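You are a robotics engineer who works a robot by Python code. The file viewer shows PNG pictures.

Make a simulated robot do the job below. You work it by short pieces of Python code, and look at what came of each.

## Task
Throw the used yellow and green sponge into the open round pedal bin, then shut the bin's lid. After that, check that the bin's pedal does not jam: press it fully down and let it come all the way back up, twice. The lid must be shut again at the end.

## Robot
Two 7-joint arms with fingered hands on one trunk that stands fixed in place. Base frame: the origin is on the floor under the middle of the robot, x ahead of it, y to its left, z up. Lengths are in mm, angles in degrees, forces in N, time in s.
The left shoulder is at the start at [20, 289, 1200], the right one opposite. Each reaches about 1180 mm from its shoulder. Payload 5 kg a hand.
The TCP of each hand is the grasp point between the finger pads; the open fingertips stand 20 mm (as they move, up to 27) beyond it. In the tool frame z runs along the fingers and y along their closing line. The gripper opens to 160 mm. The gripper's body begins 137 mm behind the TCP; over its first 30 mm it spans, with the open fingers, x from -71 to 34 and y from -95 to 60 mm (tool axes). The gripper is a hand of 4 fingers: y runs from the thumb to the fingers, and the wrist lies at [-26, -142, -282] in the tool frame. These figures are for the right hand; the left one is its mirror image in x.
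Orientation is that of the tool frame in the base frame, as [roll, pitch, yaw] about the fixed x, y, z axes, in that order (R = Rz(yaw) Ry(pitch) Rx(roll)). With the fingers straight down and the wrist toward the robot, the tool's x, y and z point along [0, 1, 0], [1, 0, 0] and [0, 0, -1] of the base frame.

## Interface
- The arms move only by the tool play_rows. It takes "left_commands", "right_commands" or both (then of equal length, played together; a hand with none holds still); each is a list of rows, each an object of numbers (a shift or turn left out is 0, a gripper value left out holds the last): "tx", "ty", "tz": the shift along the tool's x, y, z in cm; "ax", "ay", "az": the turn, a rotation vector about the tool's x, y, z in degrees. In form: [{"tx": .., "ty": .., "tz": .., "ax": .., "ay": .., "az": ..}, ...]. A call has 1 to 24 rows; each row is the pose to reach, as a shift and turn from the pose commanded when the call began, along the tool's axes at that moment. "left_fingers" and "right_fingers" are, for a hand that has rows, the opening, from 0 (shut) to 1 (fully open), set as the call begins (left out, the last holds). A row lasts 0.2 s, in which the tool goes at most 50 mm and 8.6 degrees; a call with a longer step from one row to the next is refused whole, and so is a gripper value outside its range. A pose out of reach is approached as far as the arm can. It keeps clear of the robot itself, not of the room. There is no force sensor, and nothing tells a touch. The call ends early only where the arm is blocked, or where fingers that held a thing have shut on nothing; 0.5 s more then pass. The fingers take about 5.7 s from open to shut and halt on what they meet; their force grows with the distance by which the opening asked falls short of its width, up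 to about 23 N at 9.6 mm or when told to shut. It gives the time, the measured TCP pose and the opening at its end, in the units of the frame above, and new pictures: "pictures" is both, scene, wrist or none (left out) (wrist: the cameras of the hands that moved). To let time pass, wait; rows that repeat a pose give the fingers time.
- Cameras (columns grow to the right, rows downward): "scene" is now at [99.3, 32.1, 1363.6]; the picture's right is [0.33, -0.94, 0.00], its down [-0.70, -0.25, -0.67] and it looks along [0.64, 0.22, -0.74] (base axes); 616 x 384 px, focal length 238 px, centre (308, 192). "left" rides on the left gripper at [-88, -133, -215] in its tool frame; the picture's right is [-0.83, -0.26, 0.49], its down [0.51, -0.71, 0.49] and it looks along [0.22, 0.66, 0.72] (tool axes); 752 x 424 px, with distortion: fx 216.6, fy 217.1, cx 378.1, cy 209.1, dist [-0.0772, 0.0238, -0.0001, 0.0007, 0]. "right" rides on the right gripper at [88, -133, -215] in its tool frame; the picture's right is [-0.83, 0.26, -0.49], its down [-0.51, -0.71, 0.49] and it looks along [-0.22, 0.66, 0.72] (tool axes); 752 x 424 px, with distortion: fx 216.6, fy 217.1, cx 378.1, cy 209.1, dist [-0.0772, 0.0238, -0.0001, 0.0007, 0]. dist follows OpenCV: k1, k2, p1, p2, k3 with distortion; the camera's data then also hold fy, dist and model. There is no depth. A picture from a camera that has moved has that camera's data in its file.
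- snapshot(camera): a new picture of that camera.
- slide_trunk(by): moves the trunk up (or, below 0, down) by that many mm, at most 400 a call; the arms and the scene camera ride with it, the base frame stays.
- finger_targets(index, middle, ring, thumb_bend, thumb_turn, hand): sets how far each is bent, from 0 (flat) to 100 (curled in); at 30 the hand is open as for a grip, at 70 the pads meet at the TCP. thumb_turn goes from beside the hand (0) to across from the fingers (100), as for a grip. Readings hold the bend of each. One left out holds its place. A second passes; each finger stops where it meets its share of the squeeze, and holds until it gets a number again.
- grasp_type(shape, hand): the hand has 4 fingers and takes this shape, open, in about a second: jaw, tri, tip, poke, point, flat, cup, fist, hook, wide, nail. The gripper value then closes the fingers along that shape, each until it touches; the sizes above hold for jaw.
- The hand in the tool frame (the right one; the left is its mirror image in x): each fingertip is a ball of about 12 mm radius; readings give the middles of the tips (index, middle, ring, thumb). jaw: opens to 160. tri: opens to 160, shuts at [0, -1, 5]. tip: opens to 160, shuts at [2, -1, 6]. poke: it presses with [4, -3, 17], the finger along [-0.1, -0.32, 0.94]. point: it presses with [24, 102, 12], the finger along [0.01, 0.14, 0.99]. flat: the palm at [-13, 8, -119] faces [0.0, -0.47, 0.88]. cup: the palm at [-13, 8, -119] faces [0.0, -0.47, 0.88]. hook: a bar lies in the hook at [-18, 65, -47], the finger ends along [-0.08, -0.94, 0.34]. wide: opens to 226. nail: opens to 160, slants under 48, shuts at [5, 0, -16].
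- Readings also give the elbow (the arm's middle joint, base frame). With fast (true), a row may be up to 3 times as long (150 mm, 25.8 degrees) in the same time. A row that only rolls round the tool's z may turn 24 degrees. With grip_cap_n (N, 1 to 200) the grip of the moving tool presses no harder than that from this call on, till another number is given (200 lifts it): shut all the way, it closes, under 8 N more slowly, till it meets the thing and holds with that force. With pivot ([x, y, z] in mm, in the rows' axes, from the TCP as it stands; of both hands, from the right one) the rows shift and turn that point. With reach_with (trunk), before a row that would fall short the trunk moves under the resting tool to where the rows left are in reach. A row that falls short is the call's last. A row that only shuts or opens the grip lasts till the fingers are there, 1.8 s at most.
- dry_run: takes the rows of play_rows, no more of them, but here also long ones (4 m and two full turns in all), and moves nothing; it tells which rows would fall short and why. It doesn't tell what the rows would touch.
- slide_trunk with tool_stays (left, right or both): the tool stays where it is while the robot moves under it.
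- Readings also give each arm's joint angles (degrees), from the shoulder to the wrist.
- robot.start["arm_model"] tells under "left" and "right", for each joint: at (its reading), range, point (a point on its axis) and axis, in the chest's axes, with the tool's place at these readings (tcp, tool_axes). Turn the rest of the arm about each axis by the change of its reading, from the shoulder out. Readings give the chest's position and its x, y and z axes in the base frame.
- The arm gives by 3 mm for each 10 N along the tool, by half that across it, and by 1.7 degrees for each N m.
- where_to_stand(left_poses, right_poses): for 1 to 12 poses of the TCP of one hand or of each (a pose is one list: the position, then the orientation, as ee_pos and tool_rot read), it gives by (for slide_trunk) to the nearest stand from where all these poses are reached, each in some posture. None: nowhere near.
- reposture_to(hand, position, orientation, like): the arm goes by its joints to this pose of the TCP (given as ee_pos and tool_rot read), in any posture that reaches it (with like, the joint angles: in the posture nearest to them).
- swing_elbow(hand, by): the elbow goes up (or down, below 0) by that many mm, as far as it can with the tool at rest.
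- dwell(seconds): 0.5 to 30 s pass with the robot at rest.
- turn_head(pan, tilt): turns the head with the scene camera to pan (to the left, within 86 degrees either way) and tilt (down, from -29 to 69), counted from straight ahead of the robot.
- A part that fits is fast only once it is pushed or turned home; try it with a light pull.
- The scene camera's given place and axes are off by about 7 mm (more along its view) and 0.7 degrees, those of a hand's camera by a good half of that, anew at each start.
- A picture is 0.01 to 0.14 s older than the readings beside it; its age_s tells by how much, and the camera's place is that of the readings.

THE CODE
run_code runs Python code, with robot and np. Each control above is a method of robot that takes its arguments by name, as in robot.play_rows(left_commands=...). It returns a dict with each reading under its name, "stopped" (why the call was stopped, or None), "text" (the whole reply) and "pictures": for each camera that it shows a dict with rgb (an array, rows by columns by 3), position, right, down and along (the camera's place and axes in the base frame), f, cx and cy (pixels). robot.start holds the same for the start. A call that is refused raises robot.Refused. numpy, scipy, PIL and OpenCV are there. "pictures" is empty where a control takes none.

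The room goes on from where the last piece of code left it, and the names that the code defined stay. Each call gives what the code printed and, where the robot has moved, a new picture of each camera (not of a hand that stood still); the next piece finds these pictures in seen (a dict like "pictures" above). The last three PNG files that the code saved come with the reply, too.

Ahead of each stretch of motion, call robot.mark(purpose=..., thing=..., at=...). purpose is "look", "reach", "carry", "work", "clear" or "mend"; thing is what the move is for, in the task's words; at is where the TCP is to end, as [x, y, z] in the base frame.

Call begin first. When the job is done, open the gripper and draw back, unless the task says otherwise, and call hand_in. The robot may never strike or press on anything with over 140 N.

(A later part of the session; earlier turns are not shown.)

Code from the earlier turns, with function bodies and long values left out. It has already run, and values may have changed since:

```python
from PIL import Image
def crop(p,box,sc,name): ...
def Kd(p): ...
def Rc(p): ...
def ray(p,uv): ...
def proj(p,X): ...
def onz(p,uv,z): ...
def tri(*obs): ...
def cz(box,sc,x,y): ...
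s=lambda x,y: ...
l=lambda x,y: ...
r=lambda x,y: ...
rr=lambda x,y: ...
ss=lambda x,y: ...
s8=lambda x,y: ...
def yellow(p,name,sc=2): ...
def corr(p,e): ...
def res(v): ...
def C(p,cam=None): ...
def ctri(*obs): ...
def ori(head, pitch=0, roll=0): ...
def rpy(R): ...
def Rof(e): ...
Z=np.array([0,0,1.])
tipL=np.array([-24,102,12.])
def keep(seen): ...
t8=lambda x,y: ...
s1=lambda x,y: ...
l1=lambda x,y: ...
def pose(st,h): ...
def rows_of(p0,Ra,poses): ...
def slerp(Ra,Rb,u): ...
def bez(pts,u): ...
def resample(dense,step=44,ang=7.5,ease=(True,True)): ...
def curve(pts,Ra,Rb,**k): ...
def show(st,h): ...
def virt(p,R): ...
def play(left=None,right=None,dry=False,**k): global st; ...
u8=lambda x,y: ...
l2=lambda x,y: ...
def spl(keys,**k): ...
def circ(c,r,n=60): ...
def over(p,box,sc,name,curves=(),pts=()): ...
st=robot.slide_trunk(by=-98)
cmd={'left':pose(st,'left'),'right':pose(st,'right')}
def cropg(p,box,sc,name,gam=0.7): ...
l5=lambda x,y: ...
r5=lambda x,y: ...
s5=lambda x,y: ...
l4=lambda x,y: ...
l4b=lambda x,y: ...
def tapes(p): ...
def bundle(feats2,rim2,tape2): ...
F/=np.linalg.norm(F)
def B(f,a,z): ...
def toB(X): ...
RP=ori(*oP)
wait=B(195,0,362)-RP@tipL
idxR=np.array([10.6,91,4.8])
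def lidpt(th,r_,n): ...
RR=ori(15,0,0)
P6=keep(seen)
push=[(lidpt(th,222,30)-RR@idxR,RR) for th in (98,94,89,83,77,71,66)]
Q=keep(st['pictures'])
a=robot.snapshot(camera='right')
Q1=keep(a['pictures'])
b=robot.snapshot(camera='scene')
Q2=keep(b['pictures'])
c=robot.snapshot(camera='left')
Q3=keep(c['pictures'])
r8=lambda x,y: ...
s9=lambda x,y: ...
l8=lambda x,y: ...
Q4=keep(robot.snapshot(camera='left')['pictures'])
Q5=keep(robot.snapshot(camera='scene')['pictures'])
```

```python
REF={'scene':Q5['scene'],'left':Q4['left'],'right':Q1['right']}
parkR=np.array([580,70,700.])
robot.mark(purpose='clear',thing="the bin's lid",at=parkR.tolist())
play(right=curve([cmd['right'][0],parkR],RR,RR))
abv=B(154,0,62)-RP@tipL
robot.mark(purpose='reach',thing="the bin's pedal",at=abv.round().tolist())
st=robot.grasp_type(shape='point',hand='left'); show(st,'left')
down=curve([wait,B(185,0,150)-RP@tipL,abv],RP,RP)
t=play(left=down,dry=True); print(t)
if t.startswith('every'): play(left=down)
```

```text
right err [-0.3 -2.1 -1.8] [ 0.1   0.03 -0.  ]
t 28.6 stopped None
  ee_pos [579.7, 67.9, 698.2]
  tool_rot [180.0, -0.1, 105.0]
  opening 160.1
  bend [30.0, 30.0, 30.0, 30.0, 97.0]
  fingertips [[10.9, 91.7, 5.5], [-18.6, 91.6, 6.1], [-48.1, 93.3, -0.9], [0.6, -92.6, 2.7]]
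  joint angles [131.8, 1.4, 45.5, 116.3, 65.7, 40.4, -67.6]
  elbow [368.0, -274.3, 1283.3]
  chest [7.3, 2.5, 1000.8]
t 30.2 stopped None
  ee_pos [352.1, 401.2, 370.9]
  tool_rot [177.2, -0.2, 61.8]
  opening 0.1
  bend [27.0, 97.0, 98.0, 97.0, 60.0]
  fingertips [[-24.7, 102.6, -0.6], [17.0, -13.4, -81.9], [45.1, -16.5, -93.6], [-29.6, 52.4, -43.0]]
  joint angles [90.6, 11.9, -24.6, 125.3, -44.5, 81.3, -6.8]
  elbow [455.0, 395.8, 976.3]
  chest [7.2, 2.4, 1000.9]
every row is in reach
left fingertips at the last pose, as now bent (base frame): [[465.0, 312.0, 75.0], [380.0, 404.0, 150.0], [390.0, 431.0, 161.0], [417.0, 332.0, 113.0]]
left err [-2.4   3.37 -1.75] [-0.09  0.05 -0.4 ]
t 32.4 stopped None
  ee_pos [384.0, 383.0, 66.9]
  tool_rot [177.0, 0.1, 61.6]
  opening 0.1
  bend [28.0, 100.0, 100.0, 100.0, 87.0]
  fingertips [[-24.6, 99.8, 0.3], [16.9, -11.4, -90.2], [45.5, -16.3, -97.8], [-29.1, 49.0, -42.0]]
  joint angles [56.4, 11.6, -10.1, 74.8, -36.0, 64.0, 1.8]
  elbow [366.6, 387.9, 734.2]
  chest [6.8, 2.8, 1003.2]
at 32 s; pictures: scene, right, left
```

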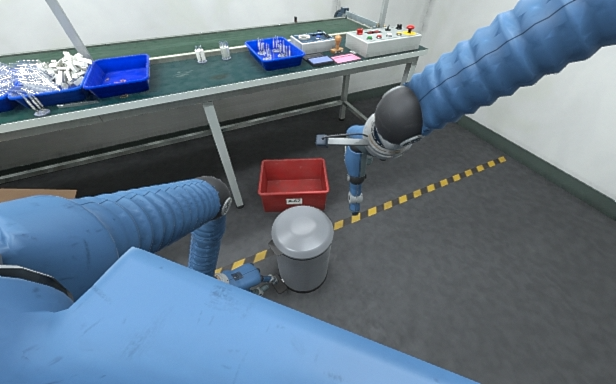

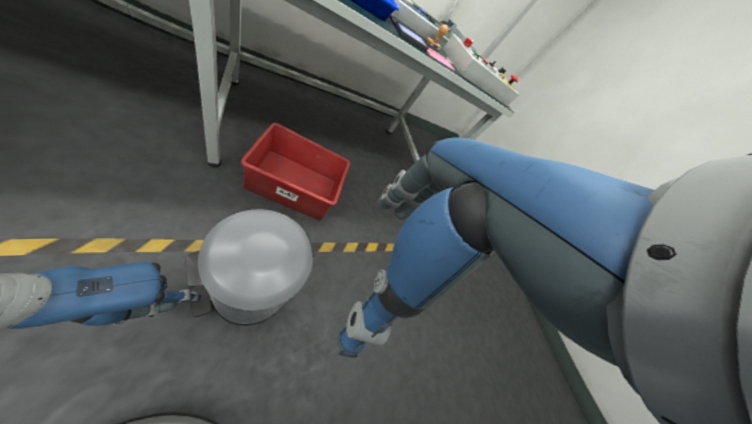

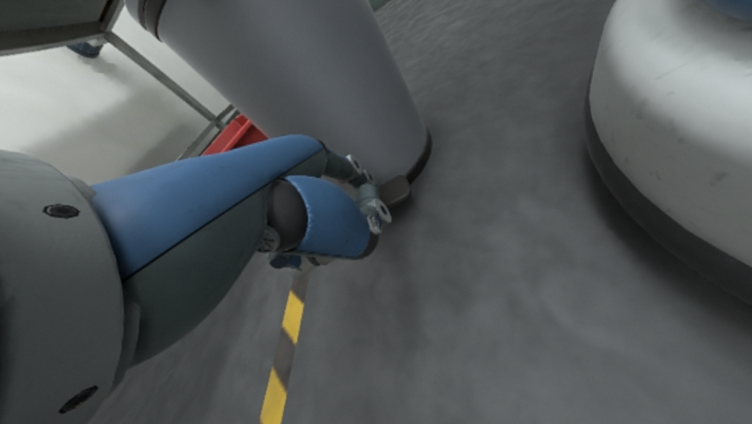

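```python
P8=keep(seen)
def tipB(st):
    p,R=pose(st,'left'); return toB(p+R@np.array(st['left_fingertips'][0]))
print('tip centre',tipB(st))
PED=np.array([B(174,45,39),B(174,-45,39),B(128,-45,39),B(128,45,39)])
cropg(P8['left'],(330,140,440,250),9,'a.png',0.6)
over(P8['left'],(330,140,440,250),9,'b.png',[PED])
cropg(P8['scene'],(230,240,330,310),10,'c.png')
```

```text
tip centre [160.71   0.1   71.87]
at 32 s; pictures: a.png, b.png, c.png
```

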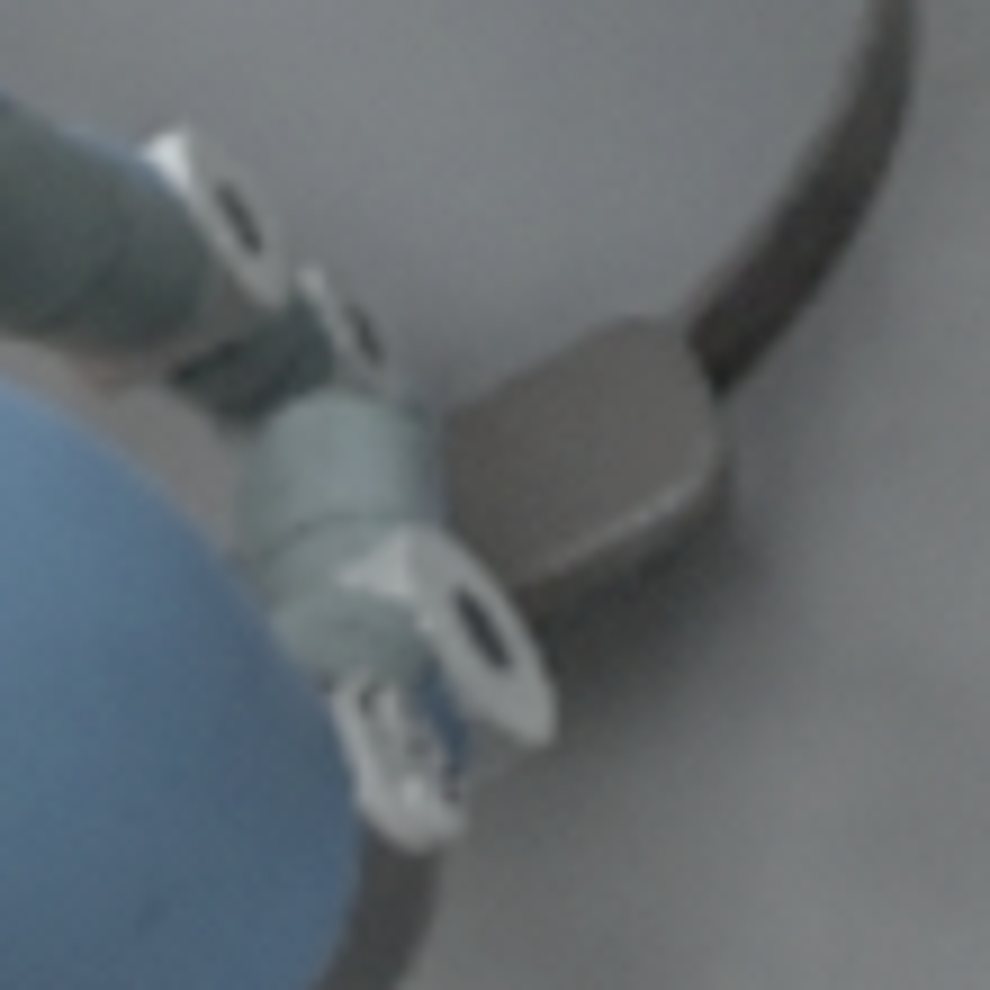

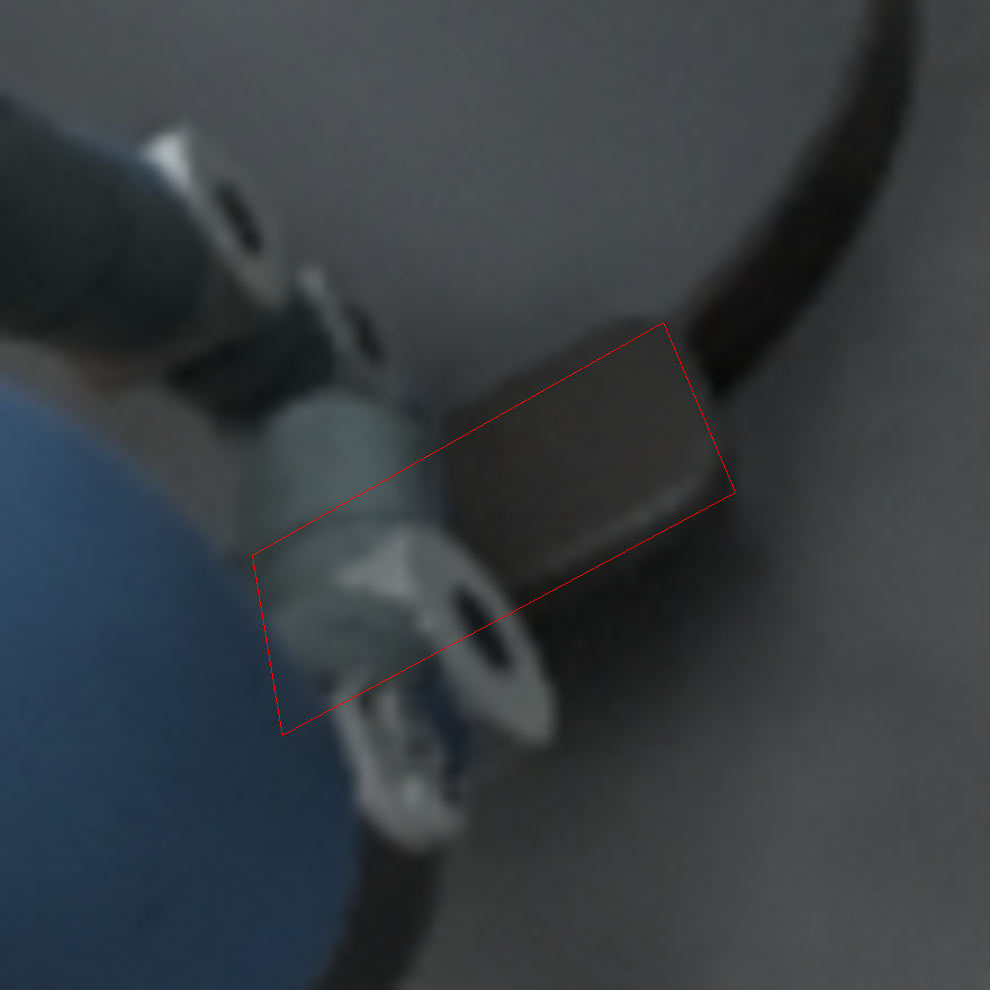

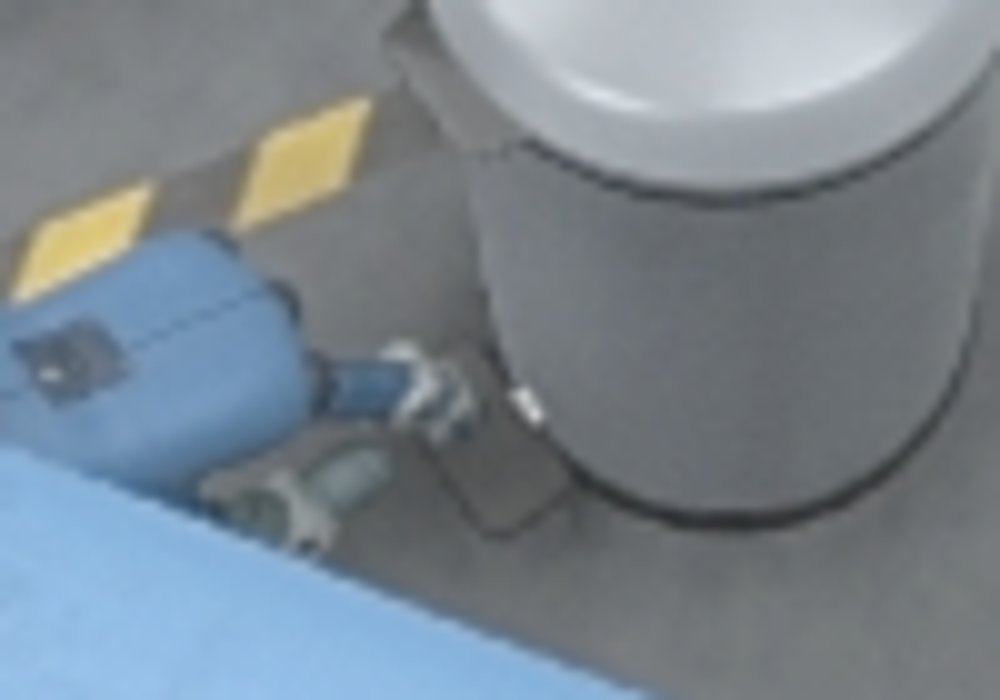

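```python
cmd['left']=pose(st,'left'); pA,RA=cmd['left']; t0=tipB(st)
def at_(f,zb): return (pA+F*(f-t0[0])+Z*(zb+12-t0[2]),RA)
robot.mark(purpose='work',thing="the bin's pedal",at=at_(153,12)[0].round().tolist())
play(left=[at_(156,52),at_(153,45)]+[at_(153,z) for z in (40,36,32,28,24,20,17,15)],pictures='both')
print('tip centre',tipB(st))
Qa=keep(st['pictures'])
cropg(Qa['left'],(330,140,440,270),8,'a.png',0.6)
cropg(Qa['scene'],(220,150,370,310),6,'b.png')
```

```text
left err [ 4.46 -1.33  5.77] [-1.68 -2.05 -0.08]
t 34.9 stopped None
  ee_pos [395.0, 377.6, 27.8]
  tool_rot [174.4, 0.6, 61.5]
  opening 0.1
  bend [28.0, 100.0, 100.0, 100.0, 87.0]
  fingertips [[-24.6, 99.8, 0.3], [16.9, -11.4, -90.2], [45.5, -16.3, -97.8], [-29.1, 49.0, -42.0]]
  joint angles [49.5, 11.9, -8.7, 63.0, -36.9, 62.5, 5.3]
  elbow [330.4, 386.1, 692.6]
  chest [4.2, 1.3, 1003.5]
tip centre [148.88   1.22  37.5 ]
at 35 s; pictures: scene, left, a.png, b.png
```

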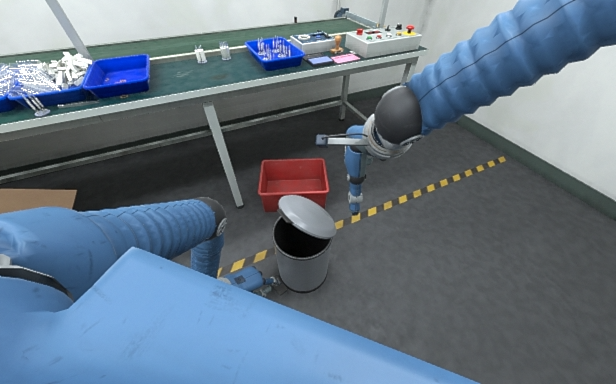

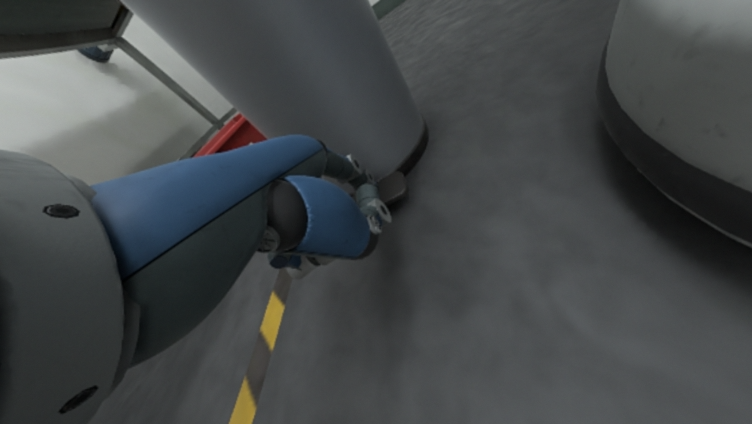

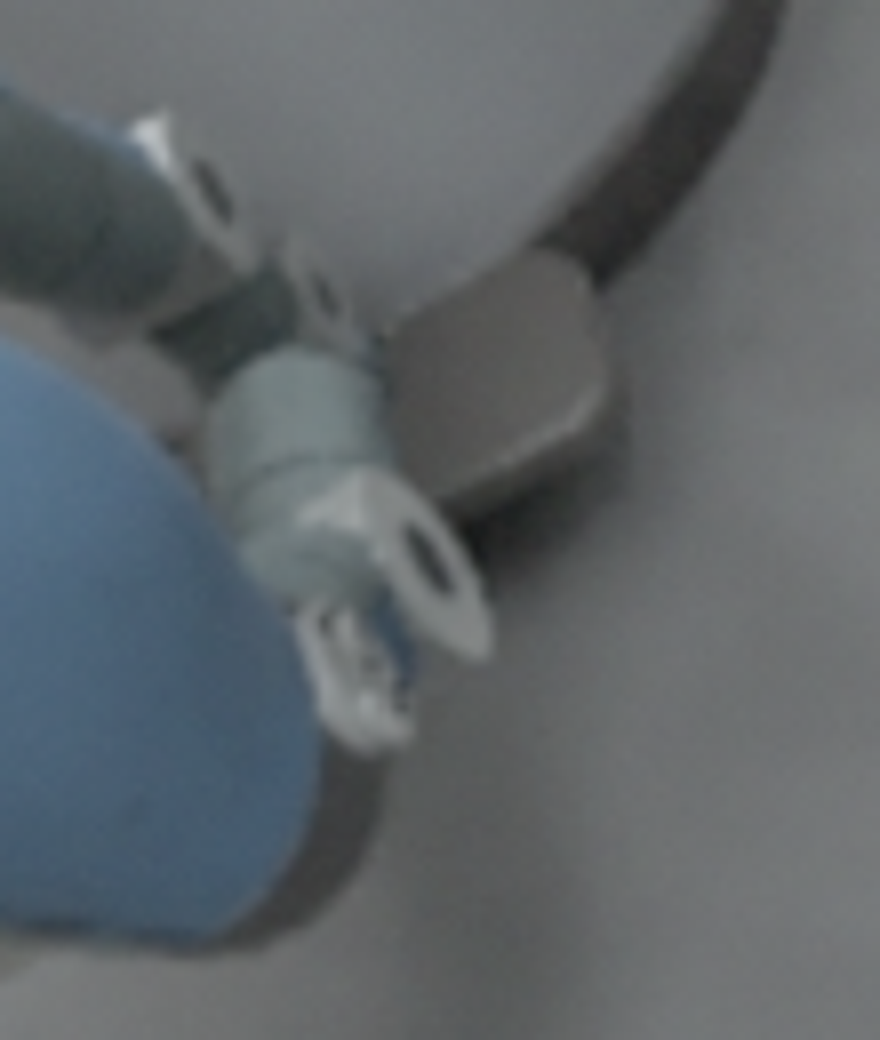

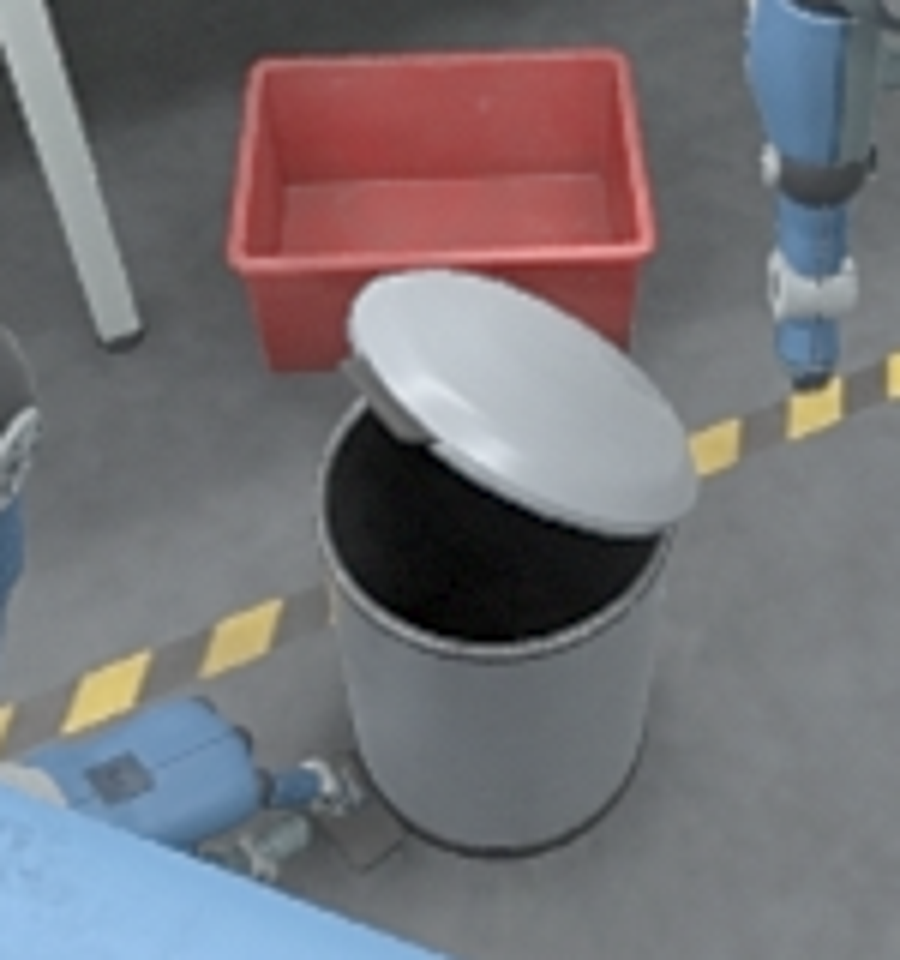

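```python
def tabpt(th,a=0):
    t=np.radians(th); return B(-124+270*np.cos(t)-6*np.sin(t),a,351+270*np.sin(t)+6*np.cos(t))
def lidang(p,uv,a):
    ths=np.arange(-5,100,0.25); d=np.linalg.norm(proj(C(p),np.array([tabpt(t,a) for t in ths]))-uv,axis=1); return ths[d.argmin()],d.min().round(1)
print('lid',lidang(Qa['scene'],cz((220,150),6,340,366),33),lidang(Qa['scene'],cz((220,150),6,403,443),-33))
print('start',lidang(*s5(556,76),33),'shut',lidang(*s9(191,567),33))
robot.mark(purpose='work',thing="the bin's pedal",at=at_(155,2)[0].round().tolist())
play(left=[at_(154,12),at_(155,9),at_(155,6),at_(155,4),at_(155,2)],pictures='both')
print('tip centre',tipB(st))
Qb=keep(st['pictures'])
cropg(Qb['left'],(330,140,440,270),8,'a.png',0.6)
cropg(Qb['scene'],(220,150,370,310),6,'b.png')
```

```text
lid (np.float64(37.0), np.float64(0.6)) (np.float64(36.5), np.float64(0.4))
start (np.float64(93.75), np.float64(0.2)) shut (np.float64(0.0), np.float64(0.8))
left err [ 3.75 -2.69  5.97] [-1.59 -2.1   0.11]
t 36.3 stopped None
  ee_pos [392.6, 377.3, 15.0]
  tool_rot [174.4, 0.5, 61.7]
  opening 0.1
  bend [28.0, 100.0, 100.0, 100.0, 87.0]
  fingertips [[-23.6, 100.7, -0.8], [16.9, -11.4, -90.2], [45.5, -16.3, -97.8], [-29.1, 49.0, -42.0]]
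  joint angles [47.5, 11.8, -8.4, 59.8, -36.7, 61.2, 6.2]
  elbow [321.9, 386.4, 684.2]
  chest [4.1, 1.3, 1003.6]
tip centre [149.97   1.09  25.83]
at 36 s; pictures: scene, left, a.png, b.png
```

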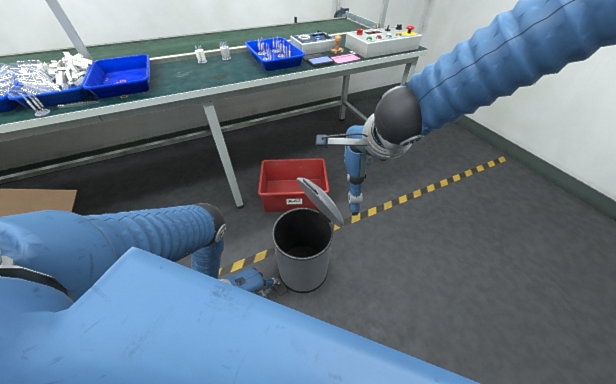

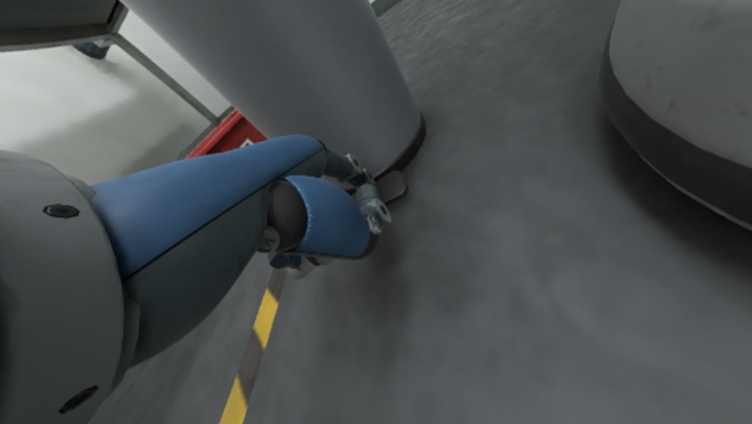

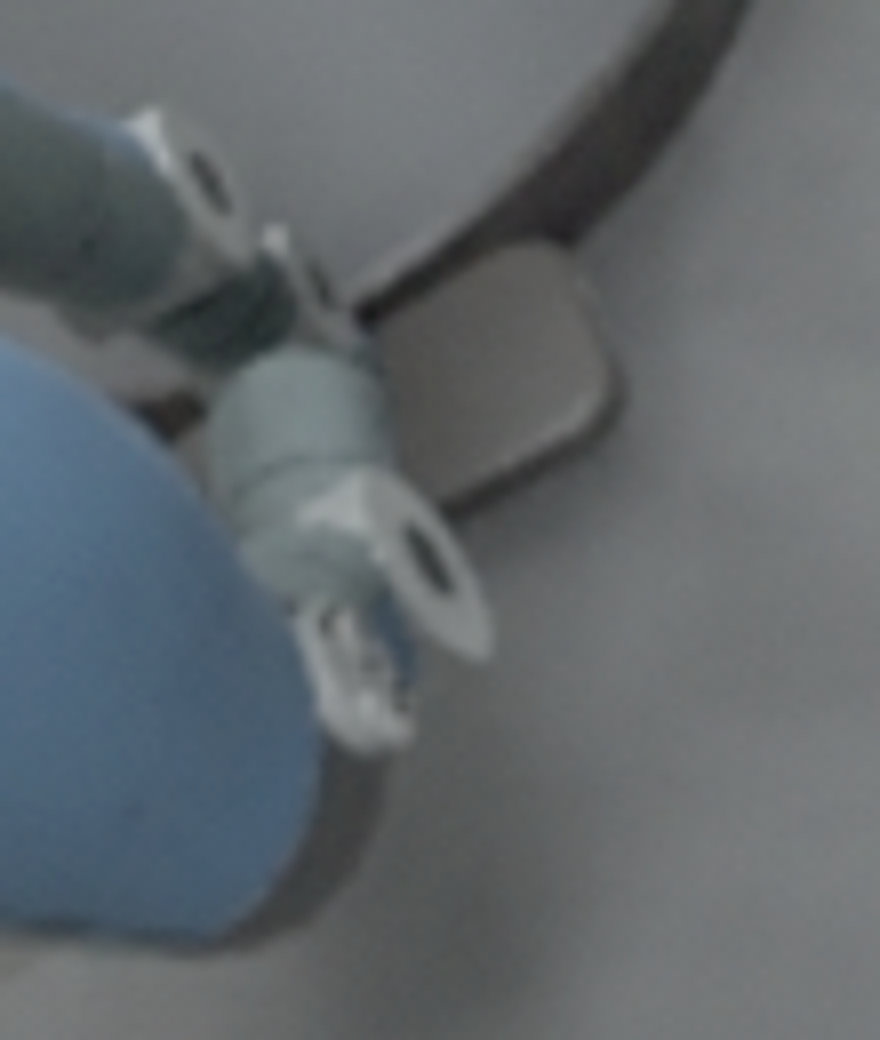

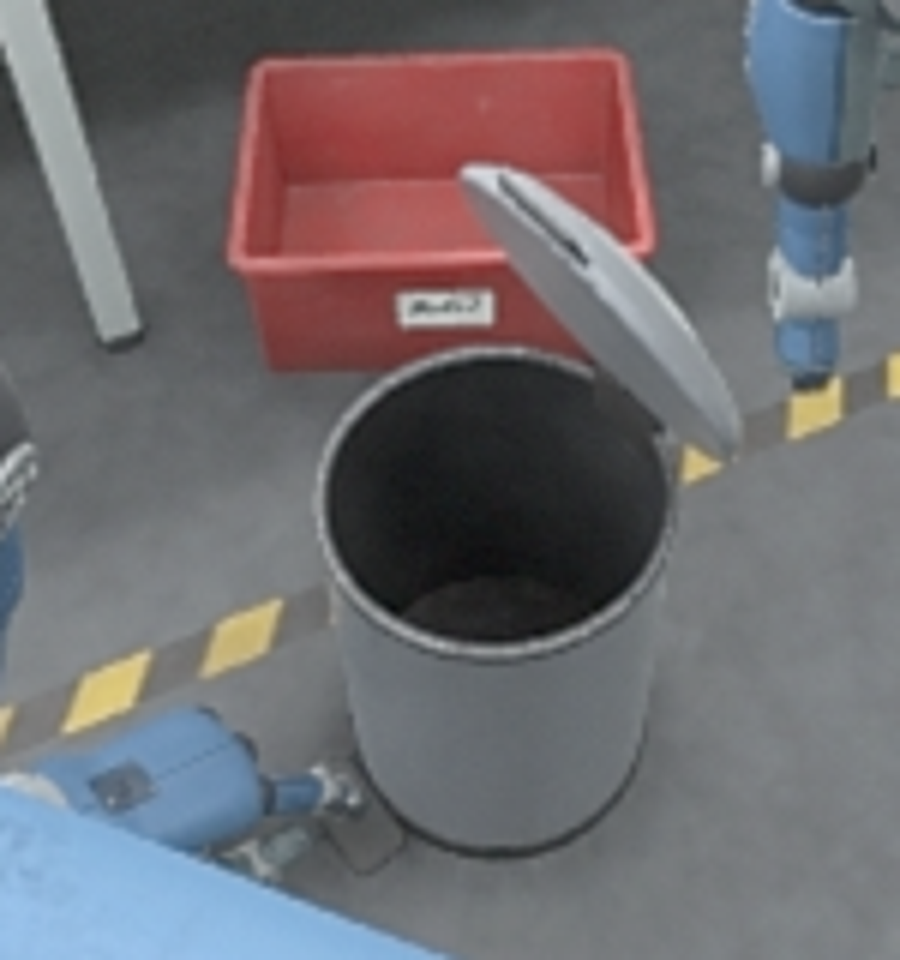

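```python
print('lid',lidang(Qb['scene'],cz((220,150),6,497,172),33))
robot.mark(purpose='work',thing="the bin's pedal",at=at_(155,-6)[0].round().tolist())
play(left=[at_(155,-1),at_(155,-4),at_(155,-6)],pictures='both')
print('tip centre',tipB(st))
Qc=keep(st['pictures'])
cropg(Qc['left'],(330,140,440,270),8,'a.png',0.6)
cropg(Qc['scene'],(220,150,370,310),6,'b.png')
```

```text
lid (np.float64(68.0), np.float64(0.1))
left err [ 4.85 -1.69  9.67] [-2.99 -3.61 -0.26]
t 37.4 stopped None
  ee_pos [393.7, 378.3, 10.7]
  tool_rot [172.4, 1.0, 61.3]
  opening 0.1
  bend [27.0, 100.0, 100.0, 100.0, 87.0]
  fingertips [[-23.7, 100.8, 0.0], [16.9, -11.4, -90.2], [45.5, -16.3, -97.8], [-29.1, 49.0, -42.0]]
  joint angles [45.3, 12.4, -8.1, 56.4, -37.8, 62.6, 7.5]
  elbow [307.0, 389.0, 673.8]
  chest [5.3, 2.0, 1003.4]
tip centre [149.91   1.85  24.44]
at 37 s; pictures: scene, left, a.png, b.png
```

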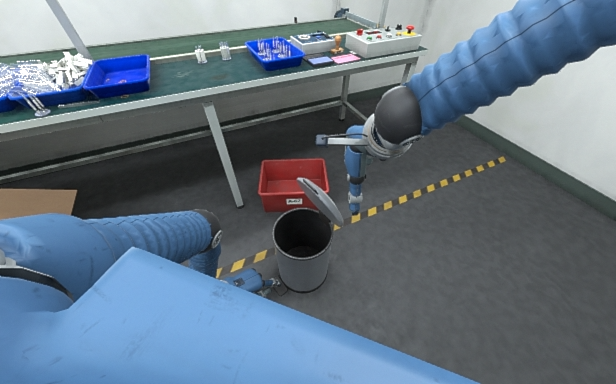

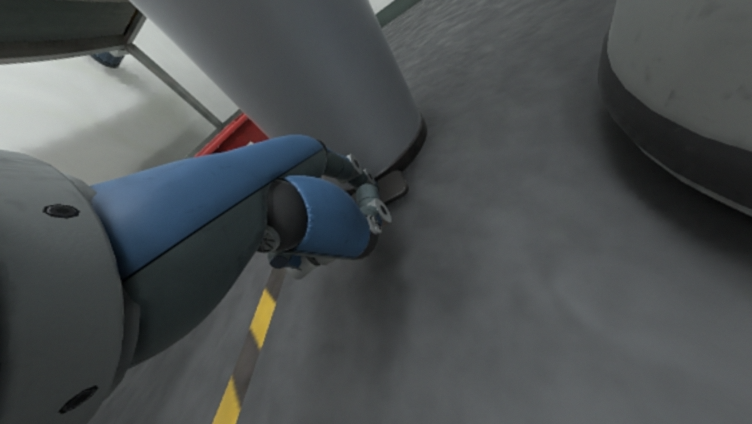

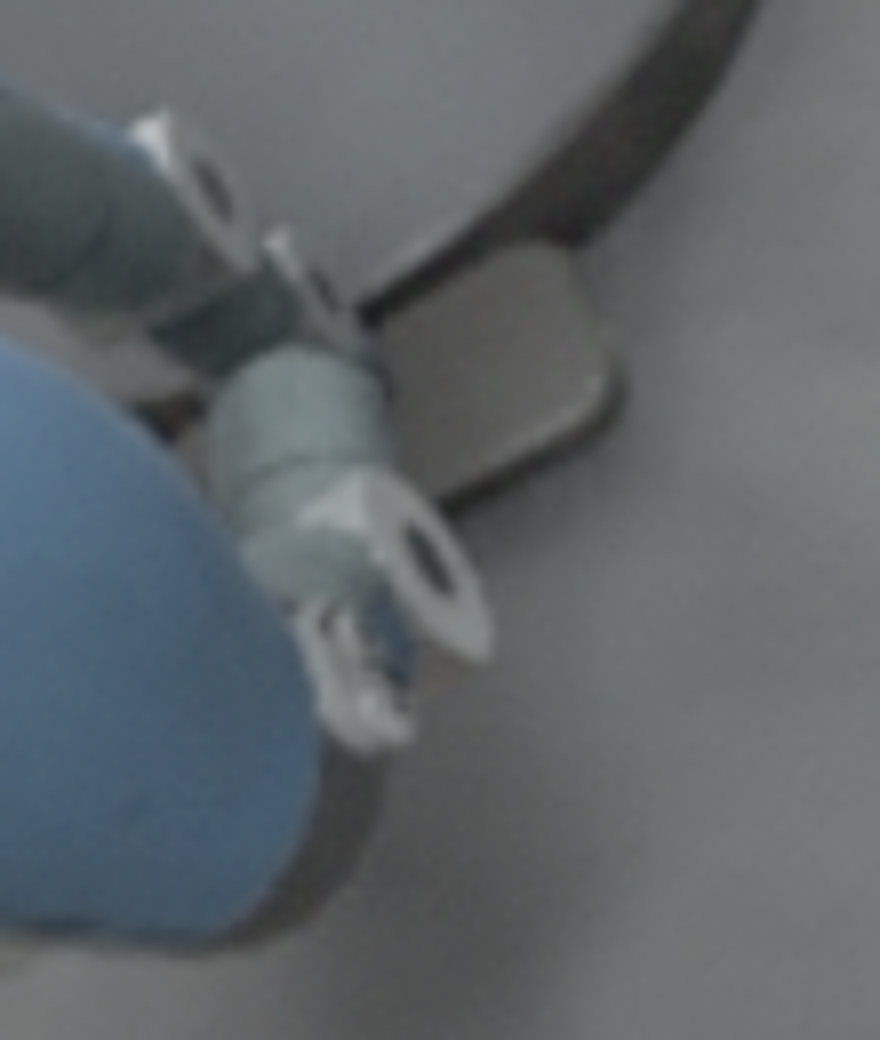

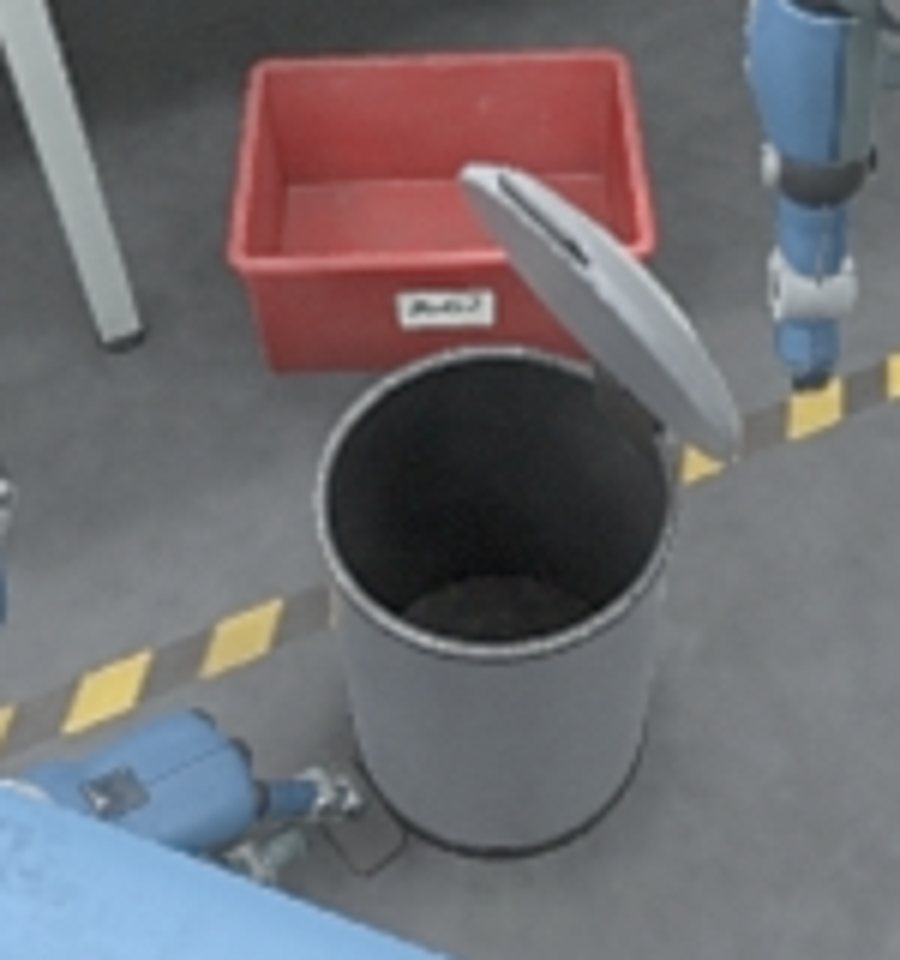

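```python
print(np.allclose(cmd['left'][0],at_(155,-6)[0]))
robot.mark(purpose='work',thing="the bin's pedal",at=at_(154,56)[0].round().tolist())
up=[at_(154.5,z) for z in (0,8,16,24,32,40,48,54,56)]
play(left=up,pictures='both')
print('tip centre',tipB(st))
Qd=keep(st['pictures'])
over(Qd['left'],(330,140,440,250),9,'a.png',[PED])
cropg(Qd['scene'],(230,130,400,300),5,'b.png')
```

```text
True
left err [ 2.73 -1.62  0.57] [ 0.04 -0.14  0.1 ]
t 39.6 stopped None
  ee_pos [392.0, 378.1, 63.6]
  tool_rot [176.9, 0.0, 61.7]
  opening 0.1
  bend [28.0, 100.0, 100.0, 100.0, 87.0]
  fingertips [[-23.8, 100.7, 0.2], [16.9, -11.4, -90.2], [45.5, -16.3, -97.8], [-29.1, 49.0, -42.0]]
  joint angles [56.4, 11.2, -9.8, 74.1, -35.5, 63.3, 1.7]
  elbow [364.5, 383.2, 730.6]
  chest [6.1, 1.9, 1002.9]
tip centre [150.46   1.19  68.85]
at 40 s; pictures: scene, left, a.png, b.png
```

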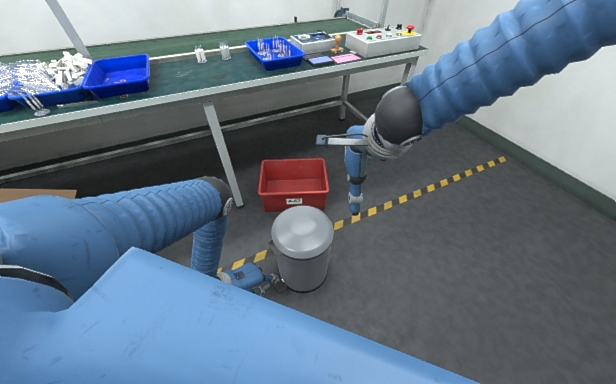

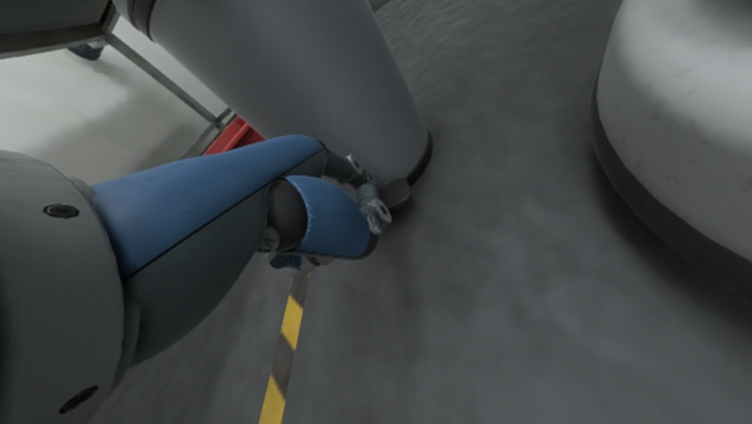

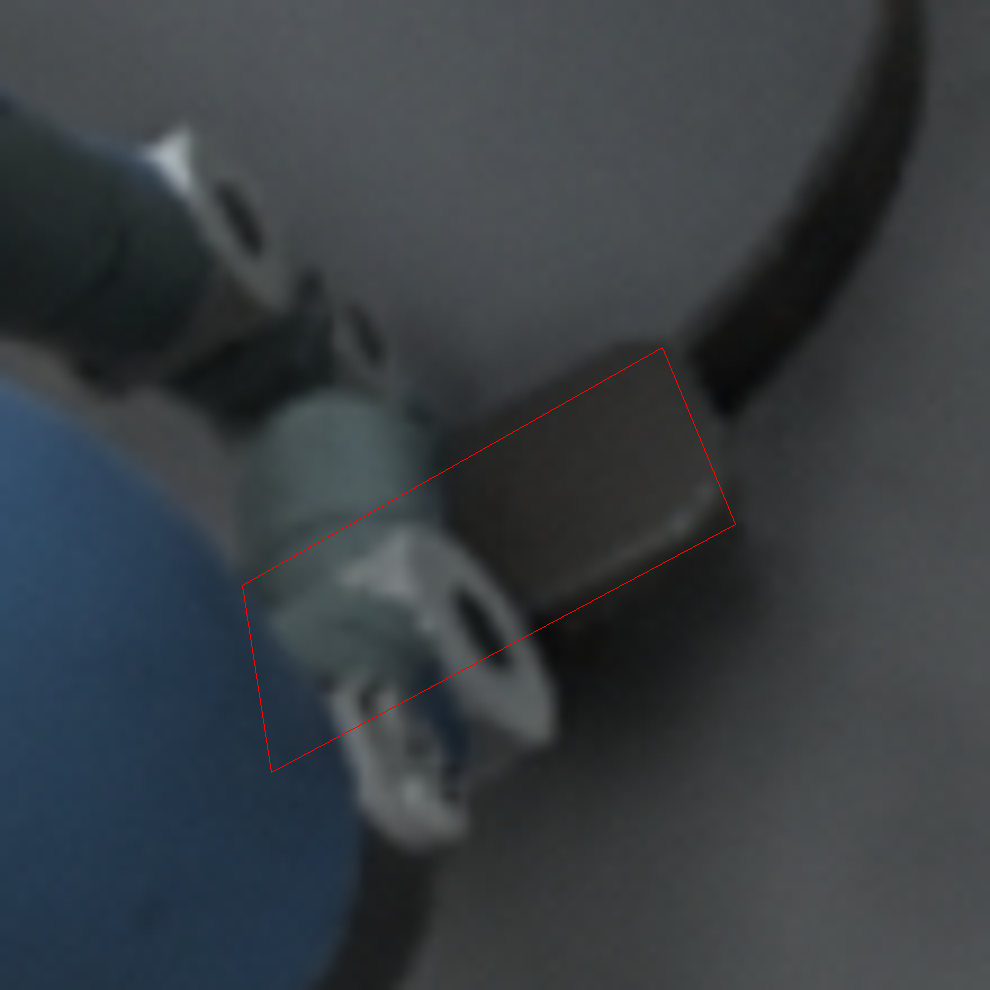

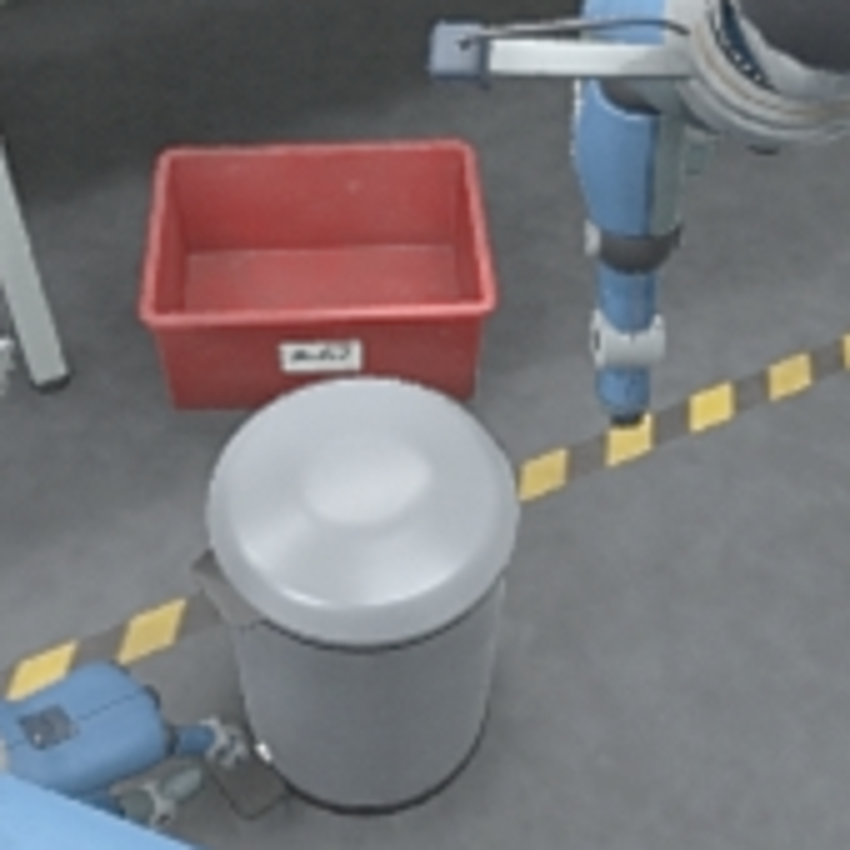

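```python
robot.mark(purpose='work',thing="the bin's pedal",at=at_(155,-4)[0].round().tolist())
play(left=[at_(155,z) for z in (50,43,37,31,25,19,14,9,5,1,-2,-4)],pictures='both')
print('tip centre',tipB(st))
Qe=keep(st['pictures'])
cropg(Qe['left'],(330,140,440,270),8,'a.png',0.6)
cropg(Qe['scene'],(220,150,370,310),6,'b.png')
```

```text
left err [ 4.05 -2.99  9.77] [-2.52 -2.96 -0.27]
t 42.6 stopped None
  ee_pos [392.9, 377.0, 12.8]
  tool_rot [173.2, 0.9, 61.3]
  opening 153.8
  bend [28.0, 100.0, 100.0, 100.0, 87.0]
  fingertips [[-24.8, 102.4, -1.6], [16.9, -11.4, -90.2], [45.5, -16.3, -97.8], [-29.1, 49.0, -42.0]]
  joint angles [46.0, 12.3, -8.2, 57.6, -37.7, 62.1, 7.0]
  elbow [313.6, 390.3, 678.2]
  chest [5.5, 1.6, 1003.1]
tip centre [148.27  -0.71  26.9 ]
at 43 s; pictures: scene, left, a.png, b.png
```

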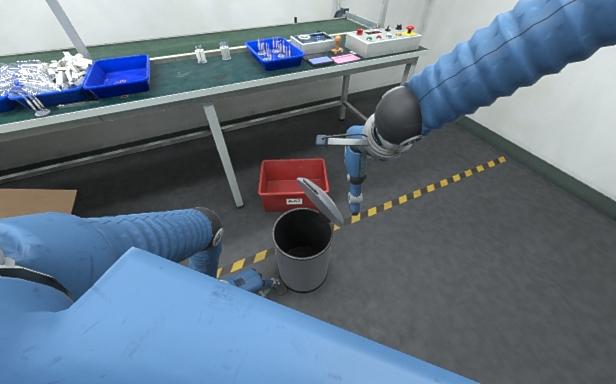

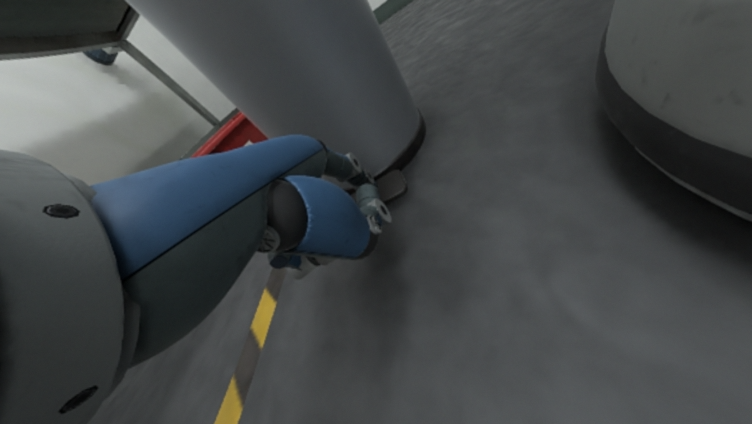

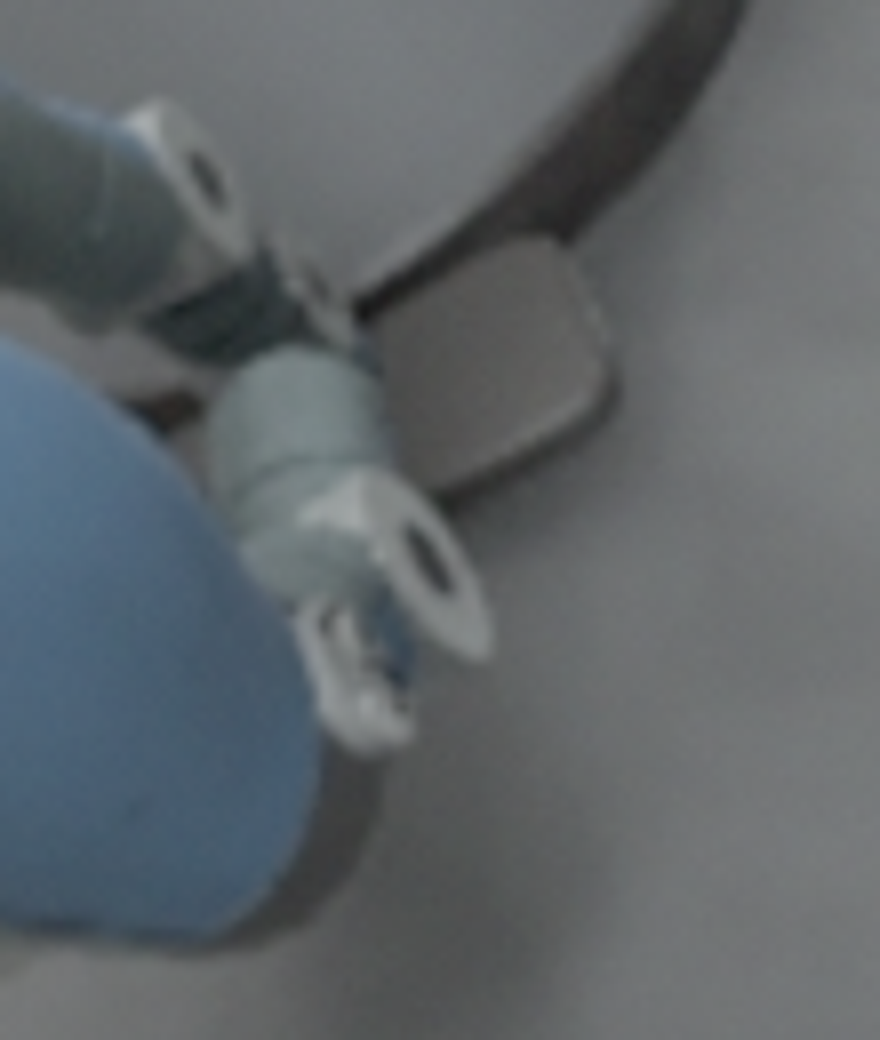

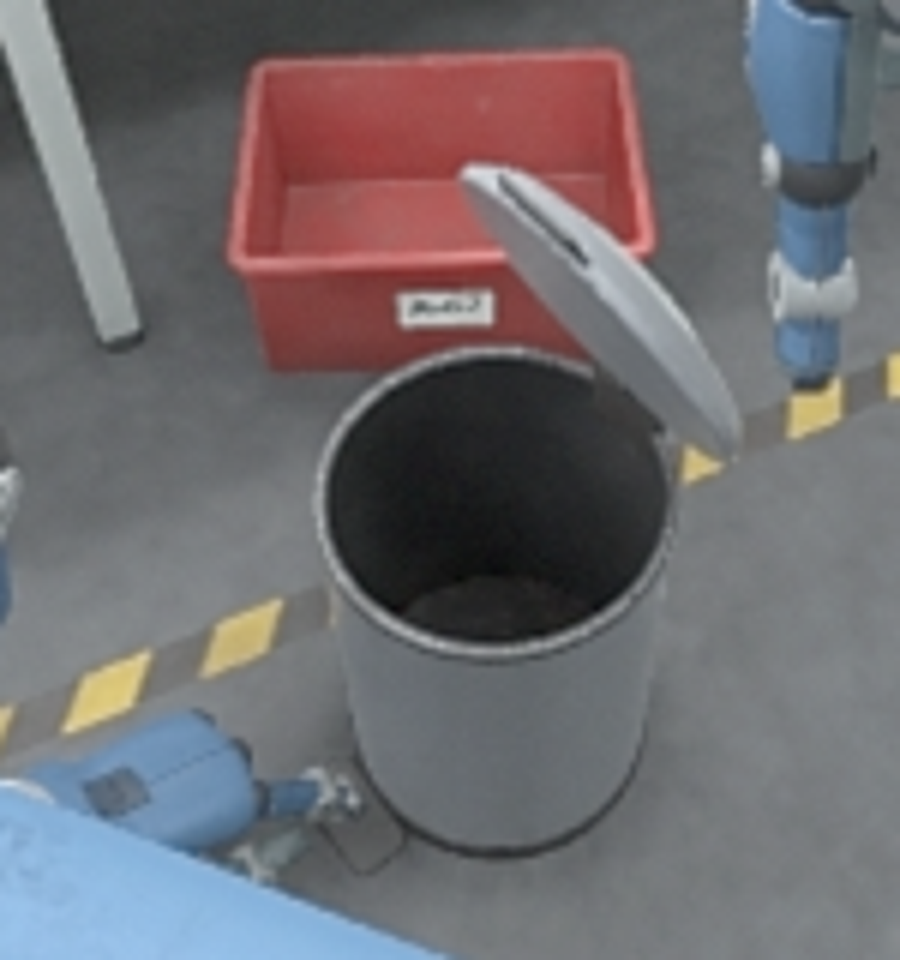

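```python
up=[at_(154.5,z) for z in (2,9,17,25,33,41,50)]
back=curve([up[-1][0],at_(175,130)[0],at_(250,330)[0]],RA,RA)
t=play(left=up+back,dry=True); print(t)
if t.startswith('every'):
    robot.mark(purpose='clear',thing="the bin's pedal",at=back[-1][0].round().tolist())
    play(left=up+back)
    st=robot.grasp_type(shape='jaw',hand='left'); show(st,'left')
```

```text
every row is in reach
left fingertips at the last pose, as now bent (base frame): [[389.0, 358.0, 345.0], [305.0, 450.0, 428.0], [313.0, 477.0, 436.0], [338.0, 380.0, 383.0]]
left err [ 2.73 -2.26  0.67] [ 0.3  -0.28  0.1 ]
t 46.2 stopped None
  ee_pos [310.9, 427.9, 337.7]
  tool_rot [176.9, -0.3, 61.7]
  opening 153.8
  bend [28.0, 100.0, 100.0, 100.0, 87.0]
  fingertips [[-23.5, 99.8, -0.7], [16.9, -11.4, -90.2], [45.5, -16.3, -97.8], [-29.1, 49.0, -42.0]]
  joint angles [83.5, 16.1, -24.7, 121.8, -46.0, 85.5, -9.2]
  elbow [439.4, 426.1, 922.3]
  chest [6.9, 2.7, 1003.3]
t 47.1 stopped None
  ee_pos [310.8, 427.8, 337.6]
  tool_rot [176.8, 0.0, 61.5]
  opening 147.7
  bend [30.0, 37.0, 37.0, 32.0, 97.0]
  fingertips [[-9.6, 91.4, 4.5], [19.7, 78.1, 6.8], [47.4, 79.7, 3.1], [-3.1, -84.9, 4.7]]
  joint angles [83.5, 16.0, -24.8, 121.7, -46.2, 85.4, -9.1]
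  elbow [440.8, 424.8, 924.3]
  chest [6.9, 2.7, 1003.4]
at 47 s; pictures: scene, left
```

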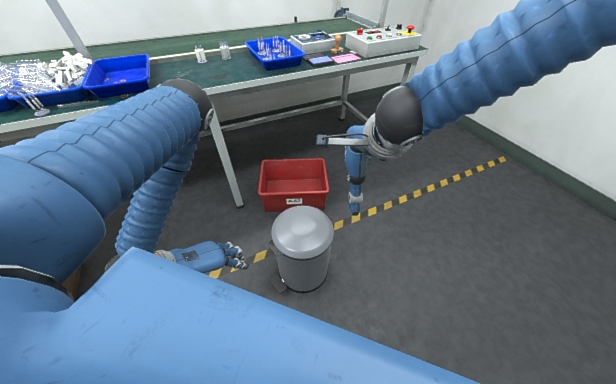

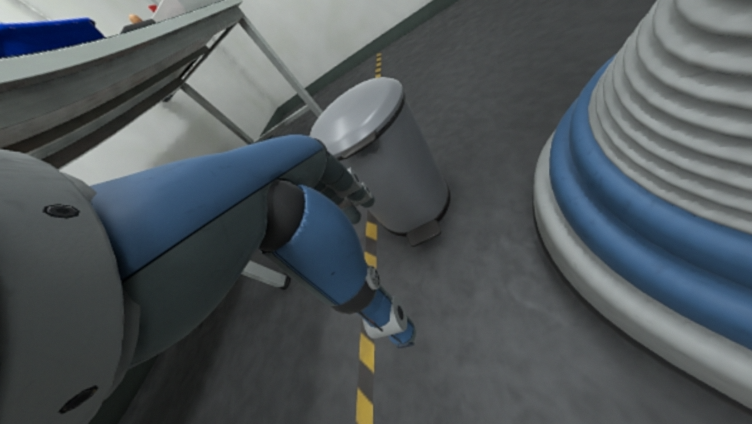

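```python
PF=keep(seen)
def two(a,b,box,sc,name):
    ims=[Image.fromarray((255*(np.asarray(p['rgb'])/255.)**0.7).astype('uint8')).crop(box) for p in (a,b)]
    ims=[np.array(i.resize((i.width*sc,i.height*sc),Image.BICUBIC)) for i in ims]
    Image.fromarray(np.concatenate(ims,1 if box[2]-box[0]<200 else 0)).save(name)
two(REF['scene'],PF['scene'],(255,150,345,300),6,'a.png')
two(P6['scene'],PF['scene'],(0,10,440,120),3,'b.png')
over(PF['left'],(300,60,470,260),5,'c.png',[PED],[tabpt(0,33),tabpt(0,-33)])
```

```text
at 47 s; pictures: a.png, b.png, c.png
```

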